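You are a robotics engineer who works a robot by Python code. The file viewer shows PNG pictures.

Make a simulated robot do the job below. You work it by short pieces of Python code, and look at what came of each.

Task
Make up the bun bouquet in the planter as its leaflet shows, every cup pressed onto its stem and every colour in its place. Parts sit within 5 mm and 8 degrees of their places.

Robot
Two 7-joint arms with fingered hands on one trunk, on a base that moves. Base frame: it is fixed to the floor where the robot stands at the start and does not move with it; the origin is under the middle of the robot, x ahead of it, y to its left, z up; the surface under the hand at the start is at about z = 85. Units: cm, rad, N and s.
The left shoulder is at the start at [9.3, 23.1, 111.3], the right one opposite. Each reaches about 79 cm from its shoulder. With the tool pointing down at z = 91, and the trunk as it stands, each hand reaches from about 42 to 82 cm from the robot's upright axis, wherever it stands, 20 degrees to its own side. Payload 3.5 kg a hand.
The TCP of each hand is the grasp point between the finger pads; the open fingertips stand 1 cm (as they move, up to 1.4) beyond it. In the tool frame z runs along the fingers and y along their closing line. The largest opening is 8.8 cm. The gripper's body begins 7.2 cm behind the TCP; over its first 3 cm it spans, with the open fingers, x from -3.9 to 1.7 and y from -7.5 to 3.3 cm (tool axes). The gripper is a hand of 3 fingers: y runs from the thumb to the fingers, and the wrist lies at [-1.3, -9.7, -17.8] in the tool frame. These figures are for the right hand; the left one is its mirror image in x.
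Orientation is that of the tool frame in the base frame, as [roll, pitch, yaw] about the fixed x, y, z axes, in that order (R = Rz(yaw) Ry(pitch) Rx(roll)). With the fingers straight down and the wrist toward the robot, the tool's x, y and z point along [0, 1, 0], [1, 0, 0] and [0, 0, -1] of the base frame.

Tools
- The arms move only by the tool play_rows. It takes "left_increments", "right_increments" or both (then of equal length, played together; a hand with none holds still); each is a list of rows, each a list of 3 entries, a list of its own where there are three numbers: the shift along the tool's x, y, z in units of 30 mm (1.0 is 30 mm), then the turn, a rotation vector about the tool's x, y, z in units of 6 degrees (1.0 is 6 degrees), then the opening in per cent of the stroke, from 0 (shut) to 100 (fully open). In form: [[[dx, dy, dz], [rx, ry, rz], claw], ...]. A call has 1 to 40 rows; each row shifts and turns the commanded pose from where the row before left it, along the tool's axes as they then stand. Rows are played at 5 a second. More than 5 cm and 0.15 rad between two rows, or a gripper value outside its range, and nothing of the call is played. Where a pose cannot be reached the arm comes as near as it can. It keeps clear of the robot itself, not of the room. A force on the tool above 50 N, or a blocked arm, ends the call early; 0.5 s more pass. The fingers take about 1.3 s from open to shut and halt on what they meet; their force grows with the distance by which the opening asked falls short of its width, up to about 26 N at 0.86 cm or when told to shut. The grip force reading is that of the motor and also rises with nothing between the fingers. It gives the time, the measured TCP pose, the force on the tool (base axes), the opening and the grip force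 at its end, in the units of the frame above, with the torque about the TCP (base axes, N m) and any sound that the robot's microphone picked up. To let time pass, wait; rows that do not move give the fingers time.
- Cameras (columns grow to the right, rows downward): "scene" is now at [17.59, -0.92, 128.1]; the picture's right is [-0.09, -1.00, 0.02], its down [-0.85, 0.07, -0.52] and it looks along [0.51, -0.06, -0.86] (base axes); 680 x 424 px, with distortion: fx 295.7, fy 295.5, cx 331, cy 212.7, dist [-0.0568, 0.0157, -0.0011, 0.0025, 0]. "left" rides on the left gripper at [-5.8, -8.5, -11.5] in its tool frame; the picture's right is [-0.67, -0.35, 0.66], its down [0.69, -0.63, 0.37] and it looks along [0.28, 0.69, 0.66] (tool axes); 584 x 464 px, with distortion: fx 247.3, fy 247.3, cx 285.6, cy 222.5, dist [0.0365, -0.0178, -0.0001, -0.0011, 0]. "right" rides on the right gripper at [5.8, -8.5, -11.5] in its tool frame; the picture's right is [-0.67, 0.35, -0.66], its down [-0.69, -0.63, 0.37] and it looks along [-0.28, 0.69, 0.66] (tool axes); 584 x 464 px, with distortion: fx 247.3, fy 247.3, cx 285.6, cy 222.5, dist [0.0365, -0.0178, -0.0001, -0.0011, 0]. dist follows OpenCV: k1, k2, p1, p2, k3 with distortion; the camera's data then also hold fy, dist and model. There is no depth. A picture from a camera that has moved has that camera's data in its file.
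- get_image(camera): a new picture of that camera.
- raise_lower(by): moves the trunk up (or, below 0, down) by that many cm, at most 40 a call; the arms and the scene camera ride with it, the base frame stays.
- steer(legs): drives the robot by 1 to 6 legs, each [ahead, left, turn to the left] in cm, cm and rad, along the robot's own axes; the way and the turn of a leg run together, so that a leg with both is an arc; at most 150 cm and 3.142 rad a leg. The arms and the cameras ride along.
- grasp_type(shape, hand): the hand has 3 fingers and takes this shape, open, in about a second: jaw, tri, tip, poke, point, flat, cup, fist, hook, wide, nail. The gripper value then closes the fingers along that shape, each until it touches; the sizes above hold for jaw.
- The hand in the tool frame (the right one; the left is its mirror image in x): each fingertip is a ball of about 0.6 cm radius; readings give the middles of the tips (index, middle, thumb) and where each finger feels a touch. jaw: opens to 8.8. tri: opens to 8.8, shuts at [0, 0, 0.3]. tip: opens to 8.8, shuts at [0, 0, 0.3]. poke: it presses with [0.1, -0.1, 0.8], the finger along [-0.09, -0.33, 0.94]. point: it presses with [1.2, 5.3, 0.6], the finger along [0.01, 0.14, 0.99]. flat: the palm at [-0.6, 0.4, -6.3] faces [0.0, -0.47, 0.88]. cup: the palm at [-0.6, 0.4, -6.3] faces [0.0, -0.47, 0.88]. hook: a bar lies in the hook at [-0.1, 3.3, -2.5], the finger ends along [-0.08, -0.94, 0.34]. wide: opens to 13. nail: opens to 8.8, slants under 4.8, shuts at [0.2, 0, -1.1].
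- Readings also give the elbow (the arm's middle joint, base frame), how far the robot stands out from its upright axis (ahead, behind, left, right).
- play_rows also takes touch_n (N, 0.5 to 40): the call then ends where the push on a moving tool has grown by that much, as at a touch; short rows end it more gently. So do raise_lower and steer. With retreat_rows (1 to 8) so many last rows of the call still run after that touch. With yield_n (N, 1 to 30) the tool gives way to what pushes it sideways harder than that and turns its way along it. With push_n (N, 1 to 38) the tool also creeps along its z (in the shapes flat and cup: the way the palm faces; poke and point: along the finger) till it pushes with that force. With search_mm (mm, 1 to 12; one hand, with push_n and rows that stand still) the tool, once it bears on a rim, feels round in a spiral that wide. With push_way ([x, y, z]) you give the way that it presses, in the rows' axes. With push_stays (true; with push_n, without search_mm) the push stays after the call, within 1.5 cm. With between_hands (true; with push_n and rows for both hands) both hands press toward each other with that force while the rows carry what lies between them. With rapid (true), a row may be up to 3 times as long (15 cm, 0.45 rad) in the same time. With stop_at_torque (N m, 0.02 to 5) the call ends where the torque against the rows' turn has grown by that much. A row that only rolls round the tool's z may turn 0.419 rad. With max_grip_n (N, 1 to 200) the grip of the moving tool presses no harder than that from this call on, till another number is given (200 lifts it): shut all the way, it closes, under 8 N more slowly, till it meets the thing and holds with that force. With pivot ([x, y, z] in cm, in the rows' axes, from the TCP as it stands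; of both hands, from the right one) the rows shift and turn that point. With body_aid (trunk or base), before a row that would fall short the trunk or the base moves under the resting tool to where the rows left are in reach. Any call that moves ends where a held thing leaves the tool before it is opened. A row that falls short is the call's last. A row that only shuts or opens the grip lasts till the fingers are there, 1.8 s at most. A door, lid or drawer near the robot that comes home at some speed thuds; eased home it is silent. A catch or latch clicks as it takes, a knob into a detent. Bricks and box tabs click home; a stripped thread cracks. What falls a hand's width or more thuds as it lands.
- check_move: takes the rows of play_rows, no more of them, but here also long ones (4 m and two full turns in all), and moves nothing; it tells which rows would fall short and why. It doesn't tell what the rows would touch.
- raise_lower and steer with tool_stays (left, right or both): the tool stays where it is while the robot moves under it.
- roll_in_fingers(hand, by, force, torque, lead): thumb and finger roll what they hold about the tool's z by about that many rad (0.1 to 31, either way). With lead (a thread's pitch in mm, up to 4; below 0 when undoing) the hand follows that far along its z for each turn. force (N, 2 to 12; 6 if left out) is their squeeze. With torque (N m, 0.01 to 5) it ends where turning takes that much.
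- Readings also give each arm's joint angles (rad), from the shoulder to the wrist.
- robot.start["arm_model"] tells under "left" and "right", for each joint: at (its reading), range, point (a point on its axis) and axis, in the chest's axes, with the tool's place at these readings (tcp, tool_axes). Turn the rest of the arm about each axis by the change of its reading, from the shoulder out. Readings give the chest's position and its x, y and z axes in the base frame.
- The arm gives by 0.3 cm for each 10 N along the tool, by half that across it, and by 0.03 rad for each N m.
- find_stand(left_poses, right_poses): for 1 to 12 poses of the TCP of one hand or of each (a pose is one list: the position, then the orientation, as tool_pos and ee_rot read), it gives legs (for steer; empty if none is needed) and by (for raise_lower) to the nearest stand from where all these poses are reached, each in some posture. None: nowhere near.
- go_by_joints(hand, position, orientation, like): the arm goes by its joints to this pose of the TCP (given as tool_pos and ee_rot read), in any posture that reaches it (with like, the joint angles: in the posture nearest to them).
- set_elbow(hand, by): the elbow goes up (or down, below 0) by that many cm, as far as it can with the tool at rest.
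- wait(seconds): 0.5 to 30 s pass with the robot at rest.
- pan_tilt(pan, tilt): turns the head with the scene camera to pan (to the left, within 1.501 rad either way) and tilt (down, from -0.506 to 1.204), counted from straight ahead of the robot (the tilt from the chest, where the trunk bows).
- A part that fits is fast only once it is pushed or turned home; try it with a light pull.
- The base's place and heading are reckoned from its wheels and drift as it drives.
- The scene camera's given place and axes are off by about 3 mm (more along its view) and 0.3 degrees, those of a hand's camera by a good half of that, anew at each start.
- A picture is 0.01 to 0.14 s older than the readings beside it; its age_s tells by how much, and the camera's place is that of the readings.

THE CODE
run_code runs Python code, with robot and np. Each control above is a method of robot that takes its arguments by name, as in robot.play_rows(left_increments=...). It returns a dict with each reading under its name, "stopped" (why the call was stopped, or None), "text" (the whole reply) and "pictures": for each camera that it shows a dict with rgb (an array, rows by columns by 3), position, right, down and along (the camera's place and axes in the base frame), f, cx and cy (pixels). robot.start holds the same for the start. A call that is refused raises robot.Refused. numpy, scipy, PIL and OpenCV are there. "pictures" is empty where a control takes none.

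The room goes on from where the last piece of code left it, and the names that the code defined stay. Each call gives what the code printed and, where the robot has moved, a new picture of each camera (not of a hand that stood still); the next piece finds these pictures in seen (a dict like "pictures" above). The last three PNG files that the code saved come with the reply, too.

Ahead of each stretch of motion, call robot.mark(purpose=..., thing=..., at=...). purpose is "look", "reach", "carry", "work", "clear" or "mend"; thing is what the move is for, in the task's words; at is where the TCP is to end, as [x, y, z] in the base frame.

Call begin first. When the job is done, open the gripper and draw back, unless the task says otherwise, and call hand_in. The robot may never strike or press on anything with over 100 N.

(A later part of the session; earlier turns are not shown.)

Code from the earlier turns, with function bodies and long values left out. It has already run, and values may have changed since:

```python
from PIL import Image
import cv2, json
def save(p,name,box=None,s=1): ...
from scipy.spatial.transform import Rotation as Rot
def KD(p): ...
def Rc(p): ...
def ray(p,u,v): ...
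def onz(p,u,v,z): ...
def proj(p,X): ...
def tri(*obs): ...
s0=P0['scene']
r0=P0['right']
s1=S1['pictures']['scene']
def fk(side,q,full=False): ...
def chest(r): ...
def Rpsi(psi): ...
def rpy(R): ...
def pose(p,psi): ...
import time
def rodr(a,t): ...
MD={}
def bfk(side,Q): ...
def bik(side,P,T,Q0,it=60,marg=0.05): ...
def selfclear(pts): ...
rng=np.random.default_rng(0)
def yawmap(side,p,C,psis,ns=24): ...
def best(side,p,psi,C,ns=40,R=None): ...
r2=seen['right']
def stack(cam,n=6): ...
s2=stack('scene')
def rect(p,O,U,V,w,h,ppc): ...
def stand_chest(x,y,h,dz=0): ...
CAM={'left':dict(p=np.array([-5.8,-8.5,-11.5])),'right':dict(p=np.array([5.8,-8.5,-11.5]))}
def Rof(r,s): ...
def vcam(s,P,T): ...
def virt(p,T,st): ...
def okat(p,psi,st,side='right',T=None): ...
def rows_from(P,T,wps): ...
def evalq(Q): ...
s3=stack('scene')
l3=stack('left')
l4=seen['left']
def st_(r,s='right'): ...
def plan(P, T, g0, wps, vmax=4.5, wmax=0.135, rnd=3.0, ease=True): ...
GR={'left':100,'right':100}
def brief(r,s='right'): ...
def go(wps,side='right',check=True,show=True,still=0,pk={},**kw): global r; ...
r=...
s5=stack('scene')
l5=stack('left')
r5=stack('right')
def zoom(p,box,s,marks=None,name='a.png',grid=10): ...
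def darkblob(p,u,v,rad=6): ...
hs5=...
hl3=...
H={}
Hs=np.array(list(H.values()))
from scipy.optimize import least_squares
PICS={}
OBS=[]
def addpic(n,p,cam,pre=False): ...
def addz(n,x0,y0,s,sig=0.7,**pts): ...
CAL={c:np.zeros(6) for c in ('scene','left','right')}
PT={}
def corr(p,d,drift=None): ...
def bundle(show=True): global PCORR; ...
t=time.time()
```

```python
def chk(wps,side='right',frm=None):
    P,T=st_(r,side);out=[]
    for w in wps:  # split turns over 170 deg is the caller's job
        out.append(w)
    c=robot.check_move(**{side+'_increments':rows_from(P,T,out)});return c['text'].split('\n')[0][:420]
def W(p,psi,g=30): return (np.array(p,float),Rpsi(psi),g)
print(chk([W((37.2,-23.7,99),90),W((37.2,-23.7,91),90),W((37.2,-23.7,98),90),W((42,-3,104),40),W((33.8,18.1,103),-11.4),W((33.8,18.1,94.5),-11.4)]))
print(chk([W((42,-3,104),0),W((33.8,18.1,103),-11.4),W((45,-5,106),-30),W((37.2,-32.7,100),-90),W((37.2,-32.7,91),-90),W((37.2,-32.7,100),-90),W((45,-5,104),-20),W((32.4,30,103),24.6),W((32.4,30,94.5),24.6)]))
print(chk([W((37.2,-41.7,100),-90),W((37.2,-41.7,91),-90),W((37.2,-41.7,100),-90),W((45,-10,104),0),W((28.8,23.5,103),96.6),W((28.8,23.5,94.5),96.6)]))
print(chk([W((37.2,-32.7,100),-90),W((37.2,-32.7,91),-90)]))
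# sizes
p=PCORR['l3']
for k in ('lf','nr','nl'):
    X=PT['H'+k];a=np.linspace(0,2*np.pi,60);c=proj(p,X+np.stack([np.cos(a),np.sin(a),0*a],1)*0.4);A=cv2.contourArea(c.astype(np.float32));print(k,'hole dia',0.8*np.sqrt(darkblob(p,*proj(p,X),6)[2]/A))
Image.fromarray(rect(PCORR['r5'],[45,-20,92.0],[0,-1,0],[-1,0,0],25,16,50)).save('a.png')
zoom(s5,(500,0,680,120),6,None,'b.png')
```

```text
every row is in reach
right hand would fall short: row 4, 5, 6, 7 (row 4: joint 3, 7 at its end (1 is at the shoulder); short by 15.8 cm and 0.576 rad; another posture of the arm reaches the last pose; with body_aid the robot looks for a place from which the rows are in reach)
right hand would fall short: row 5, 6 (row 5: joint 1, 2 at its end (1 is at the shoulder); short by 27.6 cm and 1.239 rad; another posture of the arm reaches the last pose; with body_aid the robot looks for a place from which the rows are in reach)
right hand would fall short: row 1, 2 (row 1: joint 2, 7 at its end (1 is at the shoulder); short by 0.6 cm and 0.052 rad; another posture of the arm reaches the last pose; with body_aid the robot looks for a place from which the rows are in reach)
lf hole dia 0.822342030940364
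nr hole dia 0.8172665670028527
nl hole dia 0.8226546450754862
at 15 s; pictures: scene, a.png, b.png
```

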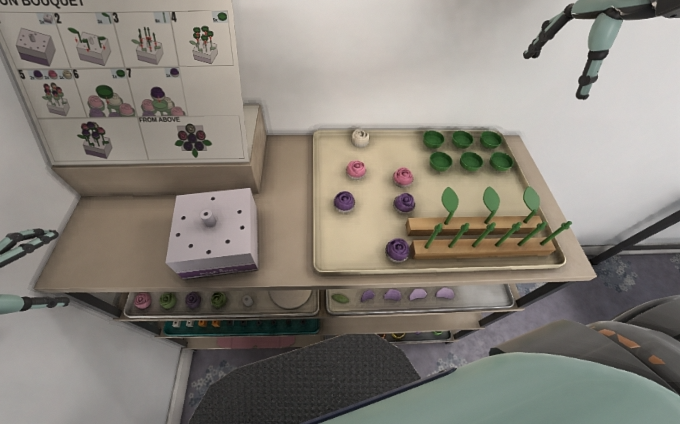

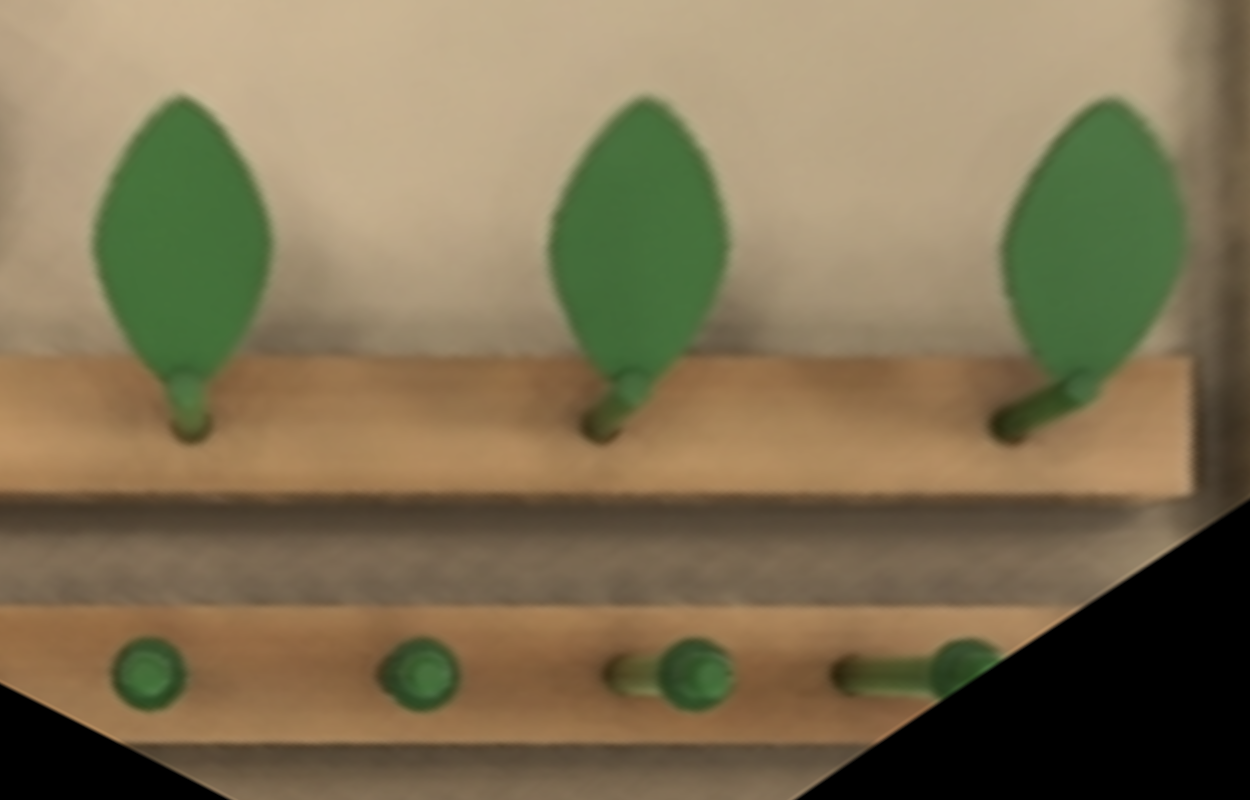

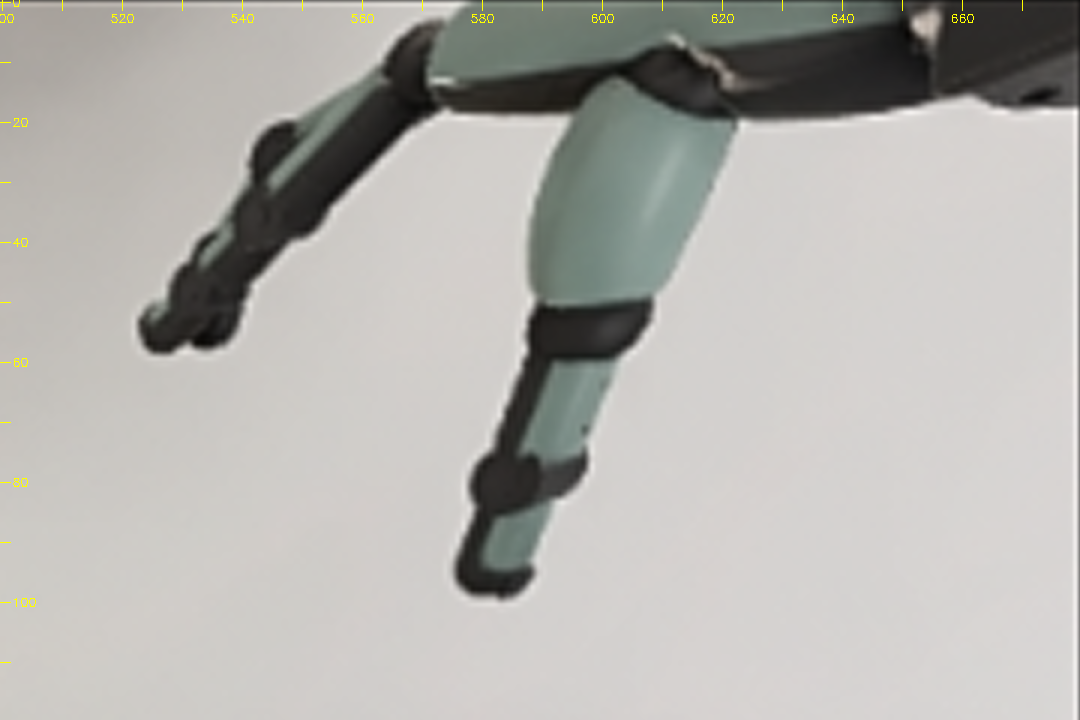

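```python
cp_,cR_=chest(r);mr=MD['right']
def sols(p,T,ns=400,side='right',marg=0.03):
    m=MD[side];Q0=rng.uniform(m['lo'],m['hi'],(ns,7))
    Q,err,pts=bik(side,np.tile(cR_.T@(np.array(p)-cp_),(ns,1)),np.tile(cR_.T@T,(ns,1,1)),Q0,70,marg)
    ok=(err<0.15)&(selfclear(pts)>-2);Q,pts=Q[ok],pts[ok];out=[]
    for q,pp in zip(Q,pts):
        if all(np.abs(q-o[0]).max()>0.45 for o in out): out.append((q,cp_+cR_@pp[3],selfclear(pp[None])[0]))
    return sorted(out,key=lambda o:(np.sign(o[0][5]),o[1][2]))
for nm,p,a in [('leaf2',(37.2,-32.7,91),-90),('leaf3',(37.2,-41.7,91),-90),('leaf3',(37.2,-41.7,91),-70),('ll',(32.4,30,95),24.6),('lf',(28.8,23.5,95),96.6)]:
    print(nm,a)
    for q,e,s in sols(p,Rpsi(a)): print('   ',q,e,round(s,1))
```

```text
leaf2 -90
    [ 0.26  0.02  0.49  2.1   0.33 -2.67  2.1 ] [ 12.65 -18.39  92.6 ] 3.5
    [ 0.63 -0.37  1.01  2.12 -0.53 -1.88  1.26] [16.49 -5.11 97.51] 0.3
    [ 0.19  1.22 -0.37  2.1   1.99 -2.82 -2.62] [ 16.87 -44.42 110.76] 19.4
    [ 1.55 -0.37  2.13  2.12 -1.15 -0.92  0.64] [ 25.63   3.14 114.74] 4.6
    [ 0.41  1.43 -0.71  2.11  1.82 -2.36 -2.8 ] [ 19.52 -45.02 117.25] 20.4
    [ 0.88  1.56 -1.31  2.13  1.74 -2.03 -2.87] [ 22.28 -43.79 123.19] 20.6
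    [ 1.85 -0.1   2.54  2.11 -1.4  -0.45  0.42] [ 29.95   0.33 124.42] 7.5
    [ 1.27  1.56 -1.79  2.13  1.69 -1.85 -2.9 ] [ 24.05 -42.22 126.54] 20.4
    [ 1.85  1.38 -2.54  2.11  1.63 -1.46 -2.93] [ 27.79 -36.99 132.53] 19.7
    [0.23 0.08 0.44 2.1  1.15 2.83 2.9 ] [ 12.37 -20.36  92.55] 4.4
    [ 0.23  1.28 -0.45  2.1   2.82  2.66 -1.79] [ 17.6  -44.8  112.63] 19.8
    [ 0.73  1.54 -1.14  2.12 -2.83  2.11 -1.16] [ 21.6  -44.24 121.81] 20.6
    [ 1.85 -0.1   2.54  2.11  1.52  0.45 -2.94] [ 29.95   0.33 124.42] 7.5
    [ 1.51  1.53 -2.08  2.12 -2.53  1.72 -0.82] [ 25.26 -40.84 128.63] 20.3
    [ 1.85  1.38 -2.54  2.11 -2.35  1.46 -0.63] [ 27.79 -36.99 132.53] 19.7
leaf3 -90
    [ 0.26  0.15  0.71  2.01  0.31 -2.44  1.81] [ 13.62 -22.91  93.14] 6.1
    [ 0.08  0.43  0.48  2.    0.98 -2.83  2.48] [ 10.78 -31.59  94.91] 10.0
    [ 0.59 -0.11  1.11  2.03 -0.31 -1.93  1.17] [ 19.13 -12.6   95.89] 4.1
    [ 1.12 -0.19  1.72  2.03 -0.79 -1.31  0.63] [ 26.81  -4.96 105.61] 6.6
    [ 1.76  0.21  2.48  2.01 -1.17 -0.4  -0.05] [ 34.54  -8.29 124.93] 11.7
    [-0.08  0.9   0.18  1.99  2.19  2.82 -2.6 ] [  9.76 -42.51 103.27] 16.4
    [-0.11  1.21 -0.02  1.99  2.83  2.44 -1.97] [ 11.23 -46.54 110.87] 19.3
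    [1.62 0.05 2.31 2.02 1.69 0.66 2.97] [ 33.19  -5.55 119.62] 10.2
    [ 0.09  1.61 -0.5   2.   -2.83  1.94 -1.35] [ 15.29 -47.34 121.61] 20.6
    [ 0.88  1.75 -1.45  2.03 -2.61  1.67 -1.09] [ 18.43 -45.55 127.11] 20.5
    [ 1.76  1.67 -2.47  2.01 -2.48  1.43 -0.89] [ 21.53 -42.86 131.16] 20.3
    [-1.03  2.54  0.09  1.92 -2.01  0.95 -0.64] [ 25.49 -34.21 135.46] 17.4
leaf3 -70
    [ 0.18  0.14  0.75  2.11  0.37 -2.21  1.38] [ 11.09 -23.33  92.52] 5.4
    [ 0.49 -0.11  1.1   2.12 -0.05 -1.88  0.83] [ 16.92 -13.67  94.58] 3.4
    [-0.06  0.5   0.47  2.09  0.85 -2.4   1.97] [  7.11 -34.54  95.8 ] 10.9
    [ 1.29 -0.14  1.97  2.12 -0.52 -1.16 -0.06] [ 29.17  -4.52 109.44] 7.9
    [-0.27  1.13  0.13  2.08  1.23 -2.14  2.49] [  7.45 -46.72 109.54] 18.7
    [-0.24  1.6  -0.19  2.08  1.29 -1.73  2.68] [ 12.1  -48.37 121.65] 20.5
    [ 1.78  0.28  2.53  2.1  -0.44 -0.58 -1.  ] [ 35.04 -10.13 125.98] 12.4
    [ 0.26  1.81 -0.84  2.11  1.27 -1.5   2.76] [ 15.39 -46.81 127.12] 20.5
    [ 0.92  1.84 -1.57  2.13  1.23 -1.43  2.79] [ 16.63 -46.01 128.75] 20.4
    [ 1.43  1.82 -2.13  2.12  1.19 -1.38  2.81] [ 17.55 -45.33 129.86] 20.3
    [-1.06  2.2   0.28  2.02  1.27 -1.16  2.86] [ 19.97 -41.76 133.01] 19.2
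    [0.16 0.16 0.73 2.11 1.95 2.23 2.97] [ 10.72 -24.13  92.56] 5.7
    [ 0.61 -0.16  1.23  2.12  1.88  1.77  2.72] [ 18.91 -11.23  96.13] 3.6
    [-0.07  0.52  0.45  2.09  2.19  2.4  -2.97] [  6.98 -35.12  96.14] 11.2
    [ 1.03 -0.2   1.69  2.13  1.93  1.4   2.57] [ 25.42  -5.75 103.45] 5.9
    [-0.26  1.09  0.16  2.08  2.83  2.18 -2.2 ] [  7.17 -46.21 108.37] 18.3
    [ 1.5  -0.02  2.21  2.11  2.08  0.93  2.3 ] [ 32.14  -5.13 115.64] 9.6
    [-0.15  1.69 -0.34  2.09 -2.83  1.64 -1.41] [ 13.38 -47.9  123.99] 20.5
    [1.79 0.29 2.53 2.1  2.42 0.58 1.82] [ 35.07 -10.33 126.24] 12.5
    [ 0.27  1.81 -0.85  2.11 -2.75  1.5  -1.26] [ 15.41 -46.8  127.14] 20.5
    [ 0.9   1.84 -1.54  2.13 -2.74  1.44 -1.18] [ 16.59 -46.03 128.71] 20.4
    [ 1.79  1.77 -2.54  2.1  -2.72  1.32 -1.04] [ 18.67 -44.45 131.11] 20.3
    [-1.08  2.18  0.31  2.02 -2.52  1.18 -0.94] [ 19.71 -42.06 132.77] 19.3
ll 24.6
    [ 0.76 -0.37 -0.65  1.42  0.4  -2.    1.4 ] [ 16.75  -0.32 100.99] -0.1
    [ 1.39  0.06 -1.3   1.44  1.18 -1.8   2.06] [ 30.53  -3.15 114.08] 8.9
    [ 1.89  0.07 -1.81  1.44  1.45 -1.27  2.21] [ 29.56   0.57 127.19] 8.0
    [ 2.55 -0.37 -2.5   1.42  2.08 -0.32  1.98] [ 13.46   9.6  134.7 ] 0.2
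    [ 0.85 -0.28 -0.74  1.42  2.33  2.04 -2.97] [ 19.63  -1.37 101.84] 2.0
    [ 1.16 -0.04 -1.07  1.44  2.83  1.98 -2.54] [ 27.48  -3.31 107.99] 7.2
    [ 1.63  0.09 -1.55  1.45 -2.74  1.56 -1.91] [ 31.3   -1.82 120.78] 9.0
    [ 2.    0.03 -1.92  1.44 -2.26  1.14 -1.53] [ 28.01   1.88 129.63] 7.3
    [ 2.55 -0.37 -2.5   1.42 -1.23  0.32 -1.33] [ 13.46   9.6  134.7 ] 0.2
lf 96.6
    [ 0.59 -0.23 -0.42  1.71  1.21 -2.12  0.16] [16.78 -5.54 97.42] 0.9
    [ 0.96  0.26 -0.9   1.73  1.42 -1.52  0.35] [ 29.52 -13.46 104.59] 10.7
    [ 1.49  0.48 -1.51  1.74  1.51 -0.81  0.44] [ 35.63 -13.43 119.99] 13.8
    [ 2.09  0.29 -2.19  1.73  2.29 -0.   -0.21] [ 30.76  -4.47 134.76] 10.5
    [ 2.09  0.29 -2.19  1.73  2.83 -0.   -0.76] [ 30.75  -4.47 134.77] 10.5
    [ 2.09  0.29 -2.19  1.73 -2.83 -0.   -1.38] [ 30.75  -4.46 134.77] 10.5
    [ 2.09  0.29 -2.19  1.73 -2.37 -0.   -1.84] [ 30.75  -4.46 134.77] 10.5
    [ 2.37 -0.   -2.53  1.72 -1.27 -0.5  -2.34] [ 22.95   2.98 138.  ] 6.2
    [ 0.57 -0.29 -0.38  1.71  2.8   2.17  1.76] [15.5  -4.53 97.42] -0.1
    [ 0.82  0.12 -0.73  1.72 -2.83  1.73  2.39] [ 25.84 -11.64 101.  ] 8.1
    [ 1.15  0.39 -1.12  1.74 -2.37  1.25  2.84] [ 33.   -14.52 110.07] 12.9
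    [ 1.68  0.47 -1.72  1.74 -1.91  0.57 -2.97] [ 35.44 -11.53 125.19] 13.4
    [ 2.09  0.29 -2.19  1.73 -1.24  0.   -2.97] [ 30.76  -4.47 134.76] 10.5
    [ 2.09  0.29 -2.19  1.73 -0.9   0.    2.97] [ 30.75  -4.47 134.77] 10.5
    [ 2.09  0.29 -2.19  1.73  0.12  0.    1.96] [ 30.75  -4.46 134.77] 10.5
    [ 2.09  0.29 -2.19  1.73  0.59  0.    1.48] [ 30.74  -4.46 134.78] 10.5
    [ 2.09  0.29 -2.19  1.73  1.28  0.    0.79] [ 30.73  -4.44 134.79] 10.5
at 15 s; pictures: none, as the robot has not moved
```

```python
print(chk([W((37.2,-32.7,100),-75),W((37.2,-32.7,91),-75),W((37.2,-32.7,100),-75),W((45,-8,105),10),W((32.4,30,103),39.6),W((32.4,30,94.5),39.6)]))
print(chk([W((37.2,-41.7,100),-75),W((37.2,-41.7,91),-75),W((37.2,-41.7,100),-75),W((45,-10,104),20),W((28.8,23.5,103),111.6),W((28.8,23.5,94.5),111.6)]))
robot.mark(purpose='reach',thing='first leaf',at=[37.2,-23.7,90.9])
r=robot.grasp_type(shape='tip',hand='right');print(r['right_fingertips'])
go([W((37.2,-23.7,101),90,28),W((37.2,-23.7,95),90,28)])
print(r['right_fingertips'])
```

```text
right hand would fall short: row 2, 3, 5, 6 (row 2: joint 2, 7 at its end (1 is at the shoulder); short by 6.4 cm and 0.0 rad; another posture of the arm reaches the last pose; with body_aid the robot looks for a place from which the rows are in reach)
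every row is in reach
[[-0.04, 4.87, 0.23], [-0.71, -0.35, -3.81], [0.01, -5.02, 0.13]]
t 19.3 | tool_pos=[36.98, -23.59, 95.24] ee_rot=[3.139, 0.0, 3.137] force=[0.2, -1.0, -0.2] wrist_torque=[0.02, 0.01, -0.01] opening=2.53 finger_force=0.1 joint angles=[-0.056, 1.218, 0.098, 1.953, 2.246, -1.571, -0.574] elbow=[12.6, -46.67, 111.23]
   ! right joints allow a turn about the tool's z of: [2.269, -3.665]
[[-0.02, 1.79, 0.27], [-0.71, -0.35, -4.01], [-0.02, -1.92, 0.22]]
at 19 s; pictures: scene, right
```

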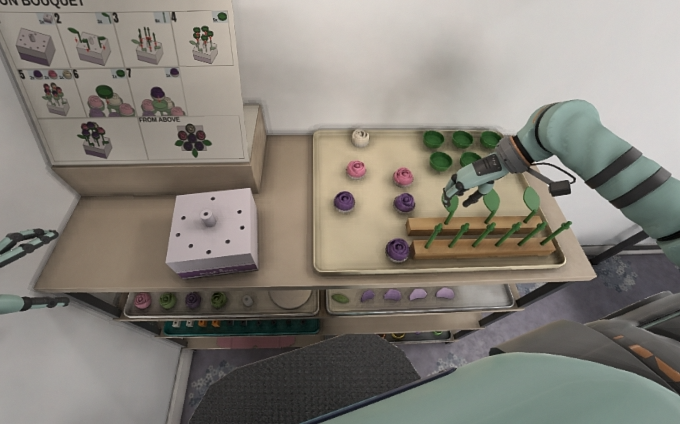

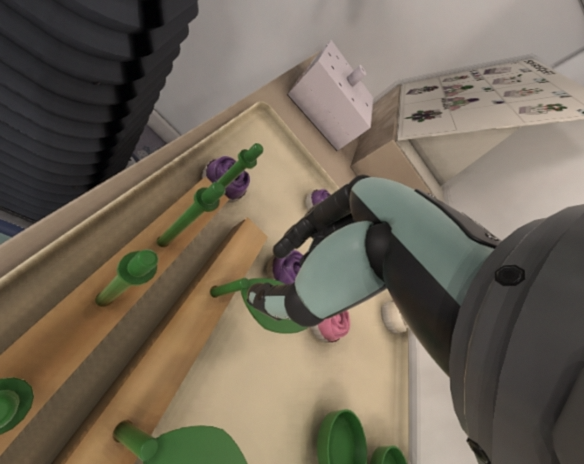

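```python
def cam(c,n=3):
    p=stack(c,n);q=corr(p,CAL[c]);q['raw']=p;return q
R_=cam('right');S_=cam('scene')
P,T=st_(r)
print('TCP from pic',np.array(R_['raw']['position'])-T@CAM['right']['p'])
tips=P+np.array(r['right_fingertips'])@T.T
pts=np.array([PT[k] for k in PT])
zoom(R_,(80,130,380,350),5,[(pts,(255,0,0)),(tips,(0,255,255))],'a.png');zoom(S_,(420,140,540,250),9,[(pts,(255,0,0)),(tips,(0,255,255))],'b.png')
```

```text
TCP from pic [ 37.11 -23.74  95.38]
at 19 s; pictures: a.png, b.png
```

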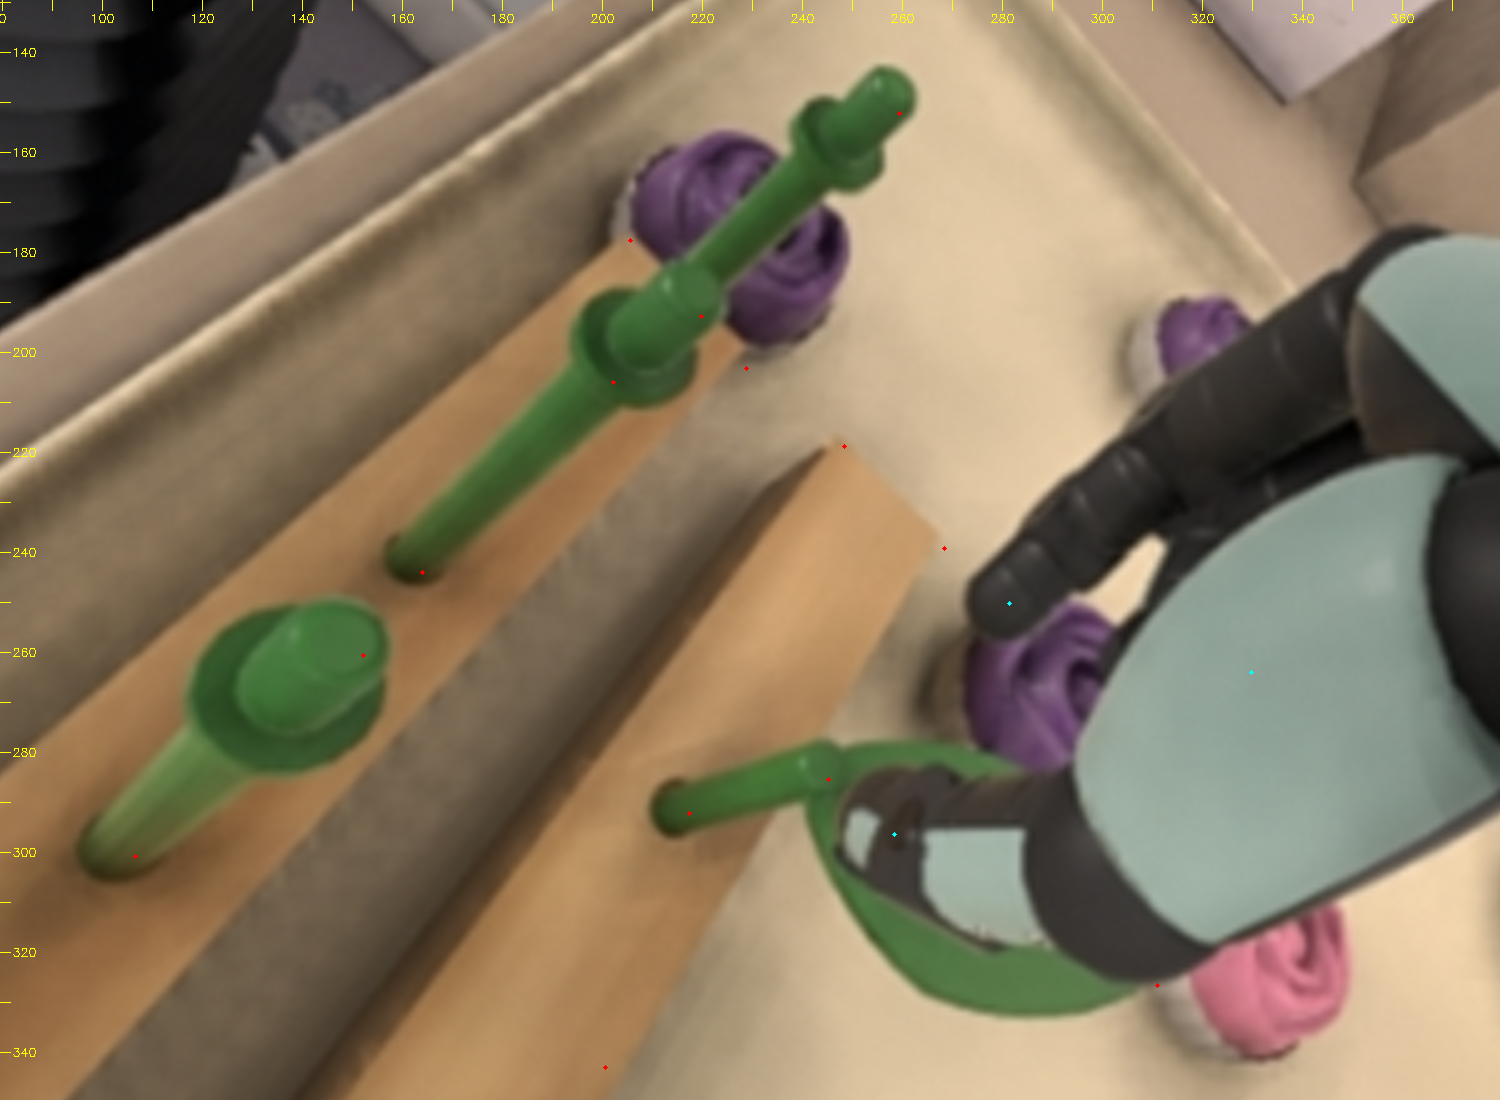

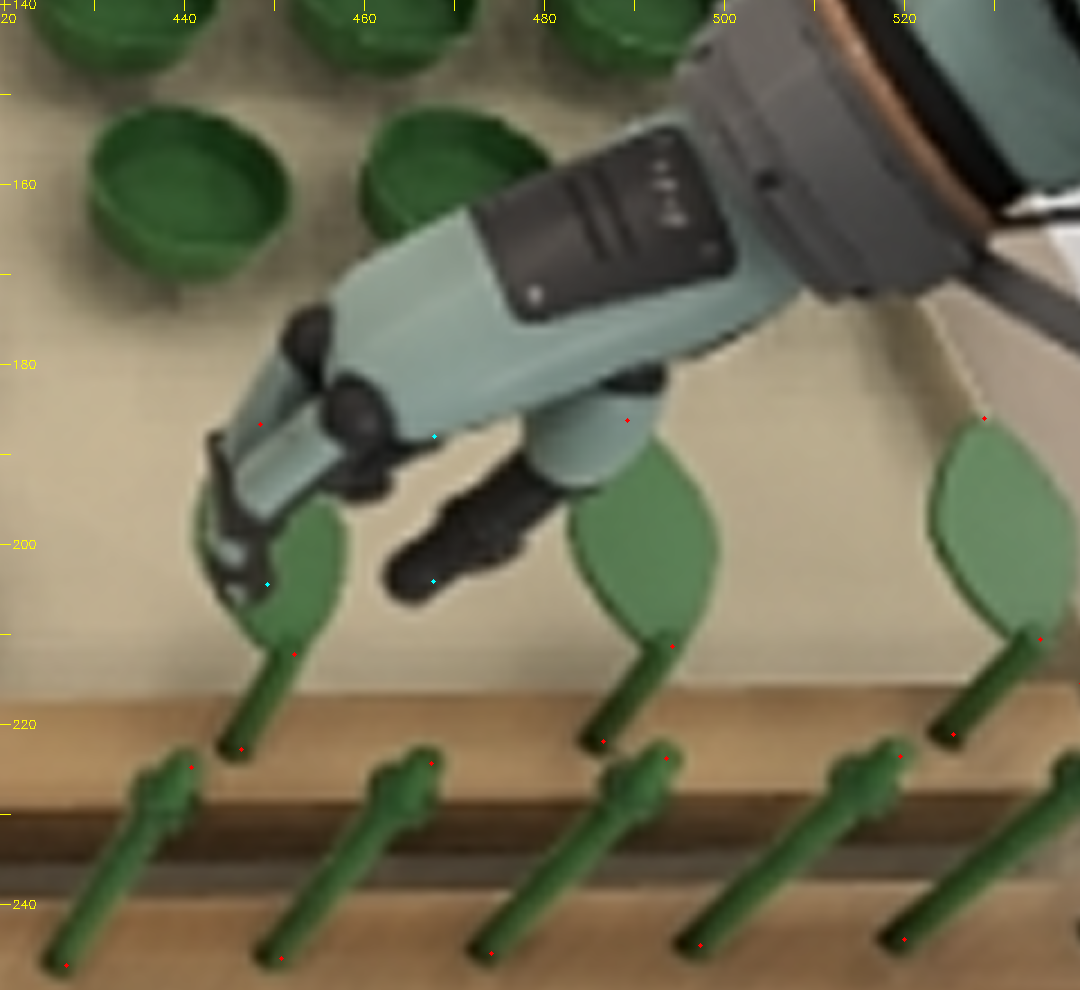

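```python
g=robot.get_image(camera='right');print(g['text'],g['taken'])
print(seen['right']['position'],R_['raw']['position'],g['pictures']['right']['position'],P+T@np.array([5.8,-8.5,-11.5]))
for n,rr in (('r2',None),('r5',None)): print(n,PICS[n]['p']['position'])
zoom(R_,(280,30,400,160),8,[(pts,(255,0,0))],'a.png');zoom(R_,(0,370,180,464),7,[(pts,(255,0,0))],'b.png')
```

```text
taken 
[ 31.25 -32.14 106.84] [ 31.25 -32.14 106.84] [ 31.25 -32.14 106.84] [ 31.14 -32.09 106.72]
r2 [ 27.91 -37.01 131.77]
r5 [ 31.55 -25.52 132.01]
at 19 s; pictures: a.png, b.png
```

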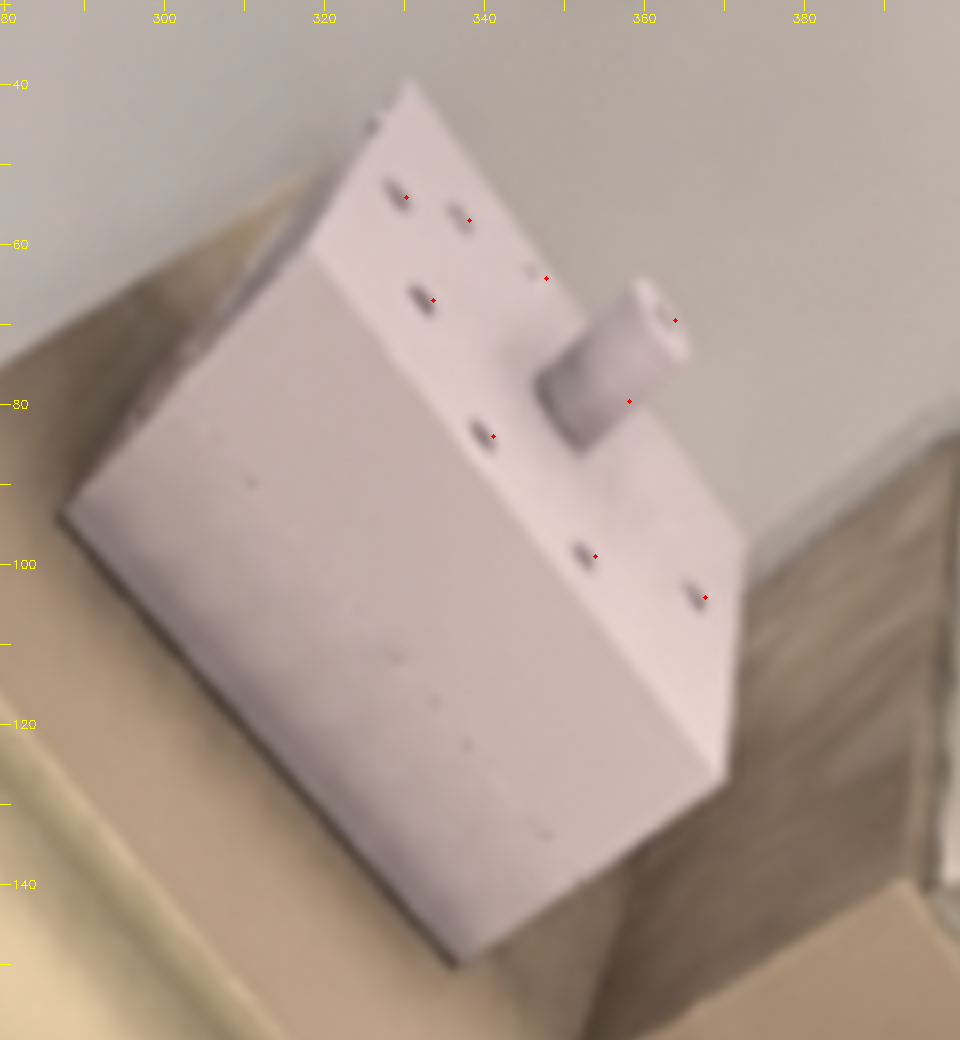

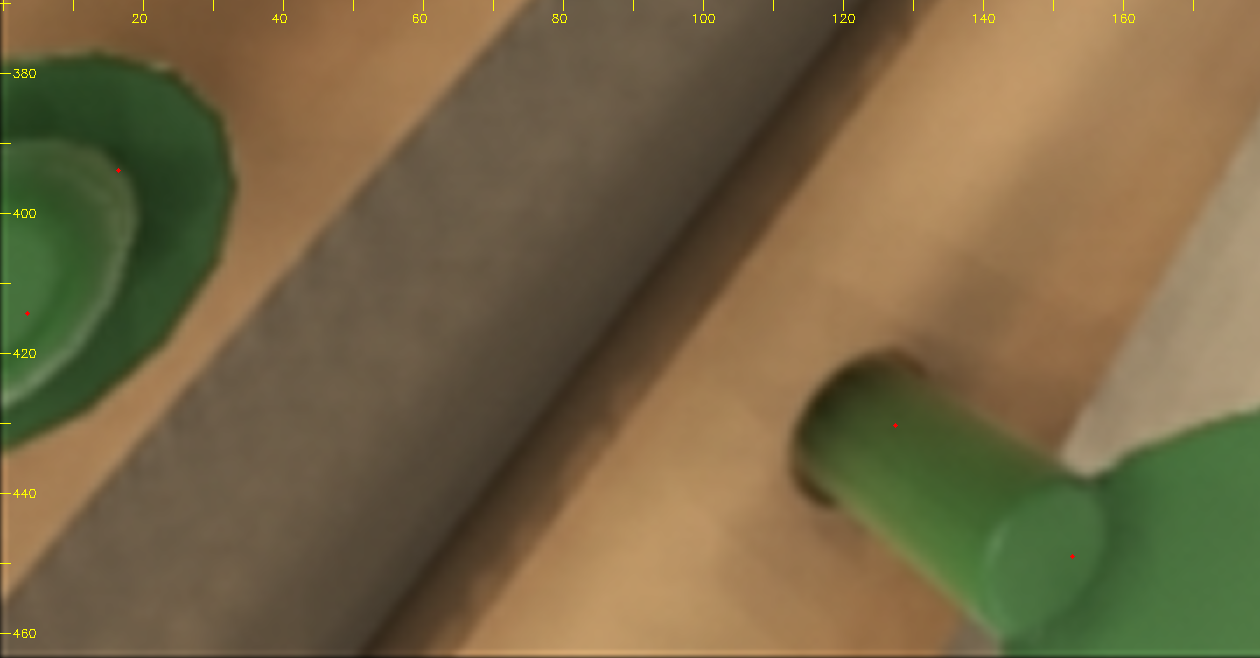

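```python
addpic('r6',R_['raw'],'right');addpic('s6',S_['raw'],'scene')
addz('r6',80,130,5,0.9,ST1=(888,92),ST2=(690,292),ST3=(336,642),SB2=(413,558),SB3=(113,850),LB1=(676,808),LT1=(820,765),RB=(836,438),RA=(940,540))
addz('r6',280,30,8,0.35,Hlf=(396,194),Hnl=(459,217),Hnr=(422,300),Hlr=(483,435),Hright=(584,556),Hfar=(695,596),Hctr=(665,318))
addz('r6',0,370,7,1.5,LB2=(861,428),LT2=(1044,560))
addz('s6',420,140,9,0.4,LB1=(236,746),LB2=(598,738),LB3=(947,731),SB1=(62,962),SB2=(275,955),SB3=(486,949),SB4=(694,942),SB5=(899,936),ST1=(186,763),ST2=(426,760),ST3=(662,756),ST4=(895,752))
# tool-attached observations: (picture, hand picture, tool point, u, v, sigma)
TOBS=[]
def addt(n,hn,pt,x0,y0,s,XY,sig): TOBS.append((n,hn,np.array(pt,float),x0+(XY[0]+0.5)/s-0.5,y0+(XY[1]+0.5)/s-0.5,sig))
ft=r['right_fingertips']
addt('r6','r6',ft[0],80,130,5,(1003,601),0.6);addt('s6','r6',ft[2],420,140,9,(412,577),0.4);addt('s6','r6',ft[0],420,140,9,(244,580),0.6)
CP={'right':np.array([5.79,-8.45,-11.55]),'left':np.array([-5.79,-8.5,-11.5])}
def toolof(p,s='right'):
    T=Rc(p)@CAM[s]['R'].T;return np.array(p['position'])-T@CP[s],T
def bundle(show=True,hp=0.08,hr=0.002):
    global PCORR,HCORR
    names=sorted({o[1] for o in OBS if sum(x[1]==o[1] for x in OBS)>=2});pn=[n for n in PICS if any(o[0]==n for o in OBS)]
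    ob=[o for o in OBS if o[1] in names]
    X0=np.array([PT[k] if k in PT else tri(*[(PICS[o[0]]['p'],o[2],o[3]) for o in ob if o[1]==k])[0] for k in names])
    grp={n:(np.array([names.index(o[1]) for o in ob if o[0]==n],int),np.array([o[2:] for o in ob if o[0]==n])) for n in pn}
    cams=['scene','left','right'];npn=len(pn)
    sm={'scene':[.3,.3,.5,.005,.005,.005],'left':[.17,.17,.25,.003,.003,.003],'right':[.17,.17,.25,.003,.003,.003]}
    sp=np.array([hp]*3+[hr]*3)
    def un(x): return x[:18].reshape(3,6),x[18:21],x[21:21+6*npn].reshape(npn,6),x[21+6*npn:].reshape(-1,3)
    def pc(x,i,mount=1):
        c,dr,pp,X=un(x);n=pn[i];return corr(PICS[n]['p'],mount*c[cams.index(PICS[n]['cam'])]+pp[i],dr if PICS[n]['pre'] else None)
    def tres(x,pcs):
        out=[]
        for n,hn,pt,u,v,sg in TOBS:
            P,T=toolof(pc(x,pn.index(hn),0),PICS[hn]['cam']);out.append((proj(pcs[pn.index(n)],P+T@pt)-[u,v])/sg)
        return np.array(out)
    def f(x):
        c,dr,pp,X=un(x);out=[];pcs=[pc(x,i) for i in range(npn)]
        for i,n in enumerate(pn):
            idx,o=grp[n]
            if len(idx): out.append(((np.atleast_2d(proj(pcs[i],X[idx]))-o[:,:2])/o[:,2:]).ravel())
        out+=[tres(x,pcs).ravel(),(c/np.array([sm[k] for k in cams])).ravel(),dr/[.4,.4,.01],(pp/sp).ravel()]
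        return np.concatenate(out)
    x0=np.concatenate([CAL[k] for k in cams]+[np.zeros(3+6*npn),X0.ravel()])
    s=least_squares(f,x0,loss='soft_l1',f_scale=2,x_scale='jac',max_nfev=10)
    c,dr,pp,X=un(s.x)
    for k,v in zip(cams,c): CAL[k]=v.copy()
    PT.update(dict(zip(names,X)));PCORR={n:pc(s.x,i) for i,n in enumerate(pn)};HCORR={n:toolof(pc(s.x,i,0),PICS[n]['cam']) for i,n in enumerate(pn) if PICS[n]['cam']!='scene'}
    if show:
        for k in cams: print(k,CAL[k][:3],np.degrees(CAL[k][3:]))
        print('drift',dr[:2],np.degrees(dr[2]))
        for i,n in enumerate(pn):
            idx,o=grp[n]
            if len(idx): e=np.atleast_2d(proj(PCORR[n],X[idx]))-o[:,:2];print(n,len(idx),'rms %.2f max %.2f'%(np.sqrt((e**2).mean()),np.abs(e).max()),pp[i][:3],np.degrees(pp[i][3:]))
        print('tool res',tres(s.x,[PCORR[n] for n in pn]).ravel())
bundle();print(HCORR['r6'][0],rpy(HCORR['r6'][1]))
for k in sorted(PT): print(k,PT[k],end='; ')
```

```text
scene [0.04 0.01 0.06] [ 0.02  0.23 -0.04]
left [-0.16 -0.1   0.07] [-0.03 -0.17 -0.13]
right [ 0.09  0.09 -0.15] [0.14 0.06 0.19]
drift [ 0.01 -0.  ] -0.1792437257282291
s0 35 rms 0.16 max 0.65 [0.02 0.   0.02] [-0.02  0.09  0.  ]
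s1 9 rms 0.05 max 0.10 [-0.01 -0.01 -0.  ] [0.01 0.03 0.05]
s2 8 rms 0.06 max 0.11 [-0.   -0.02 -0.01] [0.02 0.03 0.03]
s3 7 rms 0.07 max 0.12 [-0.04 -0.01 -0.01] [ 0.03 -0.05  0.03]
s5 36 rms 0.13 max 0.48 [ 0.03  0.02 -0.03] [-0.02  0.04 -0.12]
r0 14 rms 0.41 max 1.14 [ 0.01 -0.04  0.  ] [0.09 0.07 0.02]
r2 16 rms 0.23 max 0.53 [ 0.01  0.02 -0.03] [-0.02 -0.   -0.04]
r5 18 rms 0.35 max 1.35 [-0.07 -0.06  0.01] [ 0.08 -0.12  0.09]
l3 9 rms 0.05 max 0.09 [-0.    0.02  0.03] [-0.03 -0.04 -0.04]
l4 19 rms 0.36 max 0.92 [-0.   -0.02 -0.  ] [ 0.04 -0.03 -0.04]
l5 9 rms 0.07 max 0.17 [-0.   -0.03 -0.01] [-0.    0.03  0.02]
r6 18 rms 0.25 max 0.72 [-0.03 -0.    0.18] [0.01 0.02 0.02]
s6 12 rms 0.08 max 0.17 [ 0.03  0.01 -0.01] [-0.    0.06  0.01]
tool res [ 0.38  0.24  0.97 -0.08  1.12 -0.09]
[ 37.15 -23.57  95.19] [3.138088009191489, 0.0019150227245965379, 3.1344381402062265]
Hctr [35.11 24.19 96.07]; Hfar [40.8  24.88 93.04]; Hleft [36.25 29.81 93.07]; Hlf [28.86 23.48 93.06]; Hll [32.48 29.94 93.07]; Hlr [33.88 18.03 93.07]; Hnl [30.15 27.02 93.05]; Hnr [30.93 20.34 93.06]; Hright [37.49 19.03 93.06]; LB1 [ 36.92 -23.77  88.3 ]; LB2 [ 36.89 -32.71  88.37]; LB3 [ 36.9  -41.68  88.33]; LT1 [ 37.23 -23.76  91.98]; LT2 [ 37.24 -32.76  91.96]; LT3 [ 37.21 -41.74  92.03]; Ltip1 [ 42.62 -23.8   93.57]; Ltip2 [ 42.63 -32.76  93.54]; Ltip3 [ 42.61 -41.75  93.5 ]; RA [ 38.52 -15.86  88.1 ]; RB [ 35.52 -15.8   88.14]; RC [ 38.35 -45.72  88.22]; RD [ 35.4  -45.69  88.14]; SA [ 33.06 -15.97  87.98]; SB1 [ 31.48 -18.4   88.05]; SB2 [ 31.43 -23.29  88.25]; SB3 [ 31.43 -28.32  88.18]; SB4 [ 31.47 -33.36  88.16]; SB5 [ 31.46 -38.31  88.2 ]; SB6 [ 31.38 -43.18  88.32]; SBk [ 29.9  -15.74  88.1 ]; SD [ 29.93 -45.66  88.18]; ST1 [ 31.48 -18.32  96.73]; ST2 [ 31.46 -23.28  96.73]; ST3 [ 31.43 -28.21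  96.76]; ST4 [ 31.42 -33.27  96.65]; ST5 [ 31.39 -38.17  96.74]; ST6 [ 31.42 -43.17  96.78];
at 19 s; pictures: none, as the robot has not moved
```

```python
def go(wps,side='right',check=True,show=True,still=0,pk={},frm=None,**kw):
    global r
    P,T=st_(r,side) if frm is None else frm
    poses=plan(P,T,GR[side],wps,**pk);poses+= [poses[-1]]*still
    rows=rows_from(P,T,poses)
    if check:
        step=max(1,int(np.ceil(len(poses)/40)));sub=poses[::-1][::step][::-1]
        c=robot.check_move(**{side+'_increments':rows_from(P,T,sub)})
        if 'every row is in reach' not in c['text']: raise RuntimeError(c['text'])
    for i in range(0,len(rows),40):
        r=robot.play_rows(**{side+'_increments':rows[i:i+40]},**kw)
        if r['stopped']: break
    GR[side]=poses[-1][2]
    if show: brief(r,side)
    return r
def grip(g,n=1,side='right',show=True,**kw):
    global r
    r=robot.play_rows(**{side+'_increments':[[[0,0,0],[0,0,0],float(g)]]*n},**kw);GR[side]=g
    if show: brief(r,side);print('   tips',r[side+'_fingertips'])
Ry=lambda d:Rot.from_euler('y',d,degrees=True).as_matrix()
Rz=lambda d:Rot.from_euler('z',d,degrees=True).as_matrix()
Tp=Ry(4)@Rpsi(90)
go([(np.array([37.18,-23.72,91.15]),Tp,22)],frm=HCORR['r6'],pk=dict(vmax=2))
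R_=cam('right');S_=cam('scene');P,T=st_(r);tips=P+np.array(r['right_fingertips'])@T.T;pts=np.array([PT[k] for k in PT])
print(toolof(R_['raw'])[0])
zoom(R_,(200,210,340,330),8,[(pts,(255,0,0)),(tips,(0,255,255))],'a.png');zoom(S_,(420,170,490,240),12,[(pts,(255,0,0)),(tips,(0,255,255))],'b.png')
```

```text
t 20.6 | tool_pos=[37.22, -23.75, 91.07] ee_rot=[3.139, -0.071, -3.138] force=[-0.5, -0.3, 0.4] wrist_torque=[0.01, -0.03, 0.0] opening=1.95 finger_force=0.1 joint angles=[0.005, 1.145, -0.01, 1.841, 2.225, -1.618, -0.609] elbow=[13.44, -44.96, 108.89]
   ! right joints allow a turn about the tool's z of: [2.269, -3.665]
[ 37.22 -23.81  91.24]
Traceback (most recent call last):
  File "code32", line 27, in <module>
    zoom(R_,(200,210,340,330),8,[(pts,(255,0,0)),(tips,(0,255,255))],'a.png');zoom(S_,(420,170,490,240),12,[(pts,(255,0,0)),(tips,(0,255,255))],'b.png')
    ~~~~^^^^^^^^^^^^^^^^^^^^^^^^^^^^^^^^^^^^^^^^^^^^^^^^^^^^^^^^^^^^^^^^^^^^^
  File "code23", line 17, in zoom
    for u,v in uv: cv2.circle(o,f(u,v),2,col,-1)
                   ~~~~~~~~~~^^^^^^^^^^^^^^^^^^^
cv2.error: OpenCV(4.12.0) :-1: error: (-5:Bad argument) in function 'circle'
> Overload resolution failed:
>  - Can't parse 'center'. Sequence item with index 0 has a wrong type
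>  - Can't parse 'center'. Sequence item with index 0 has a wrong type
at 21 s; pictures: scene, right
```

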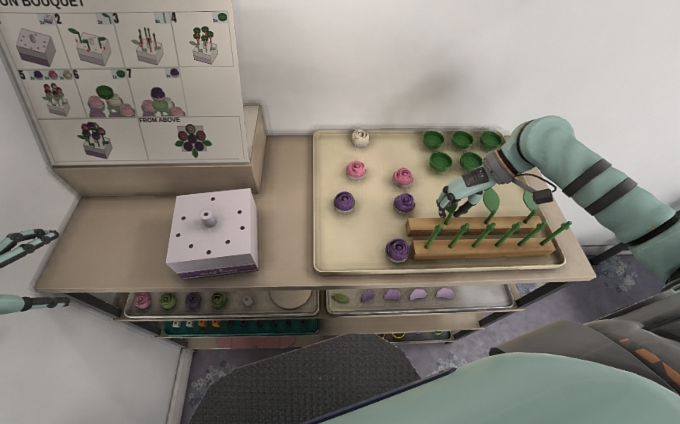

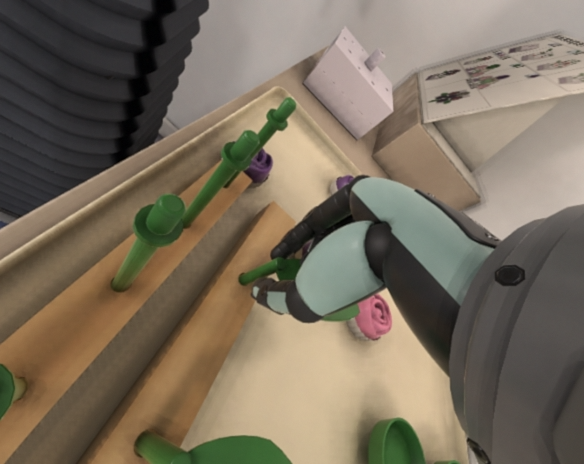

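```python
def zoom(p,box,s,marks=None,name='a.png',grid=10):
    x0,y0,x1,y1=[int(b) for b in box];im=p['rgb'].astype(np.uint8)
    M=np.array([[s,0,(0.5-x0)*s-0.5],[0,s,(0.5-y0)*s-0.5]],float)
    o=cv2.warpAffine(im,M,((x1-x0)*s,(y1-y0)*s),flags=cv2.INTER_CUBIC).copy()
    f=lambda u,v:(int(round((u-x0+0.5)*s-0.5)),int(round((v-y0+0.5)*s-0.5)))
    if grid:
        for u in range(-(-x0//grid)*grid,x1,grid):
            a=f(u,y0)[0];cv2.line(o,(a,0),(a,10),(255,255,0),1)
            if u%(2*grid)==0: cv2.putText(o,str(u),(a-12,22),0,0.4,(255,255,0),1)
        for v in range(-(-y0//grid)*grid,y1,grid):
            a=f(x0,v)[1];cv2.line(o,(0,a),(10,a),(255,255,0),1)
            if v%(2*grid)==0: cv2.putText(o,str(v),(12,a+4),0,0.4,(255,255,0),1)
    for mm in (marks or []):
        X=np.atleast_2d(mm[0]);Xc=(X-p['position'])@Rc(p);ok=(Xc[:,2]>1)&(np.hypot(Xc[:,0],Xc[:,1])<1.8*Xc[:,2])
        if not ok.any(): continue
        for u,v in np.atleast_2d(proj(p,X[ok])): cv2.circle(o,f(u,v),mm[2] if len(mm)>2 else 2,mm[1],-1)
    if name: Image.fromarray(o).save(name)
    return o
def locate(p,obs,hp=0.1,hr=0.003,show=True):
    # p: raw picture with 'cam'; obs: {name:(u,v,sig)} -> corrected camera, true tool pose
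    c=p['cam'];X=np.array([PT[k] if isinstance(k,str) else k for k in obs]);o=np.array(list(obs.values()),float)
    f=lambda d:np.concatenate([((np.atleast_2d(proj(corr(p,CAL[c]+d),X))-o[:,:2])/o[:,2:]).ravel(),d/np.array([hp]*3+[hr]*3)])
    s=least_squares(f,np.zeros(6),loss='soft_l1',f_scale=2,x_scale=np.array([.1]*3+[.003]*3));d=s.x
    q=corr(p,CAL[c]+d);q['raw']=p;q['tool']=toolof(corr(p,d),c) if c!='scene' else None
    if show: print('locate',c,len(X),'d',d[:3],np.degrees(d[3:]),'res max %.2f'%np.abs(np.atleast_2d(proj(q,X))-o[:,:2]).max(),'tool',None if c=='scene' else q['tool'][0])
    return q
def cam(c,n=3):
    p=stack(c,n);p['cam']=c;q=corr(p,CAL[c]);q['raw']=p;q['tool']=toolof(p,c) if c!='scene' else None;return q
def uz(box,s,X,Y,sig=0.8): return (box[0]+(X+0.5)/s-0.5,box[1]+(Y+0.5)/s-0.5,sig)
R_=cam('right');P,T=R_['tool'];tips=P+np.array(r['right_fingertips'])@T.T
zoom(R_,(200,190,340,330),8,[(pts,(255,0,0)),(tips,(0,255,255)),((tips[0]+tips[2])/2,(255,255,0))],'a.png');zoom(S_,(420,170,490,240),12,[(pts,(255,0,0)),(tips,(0,255,255))],'b.png')
```

```text
at 21 s; pictures: a.png, b.png
```

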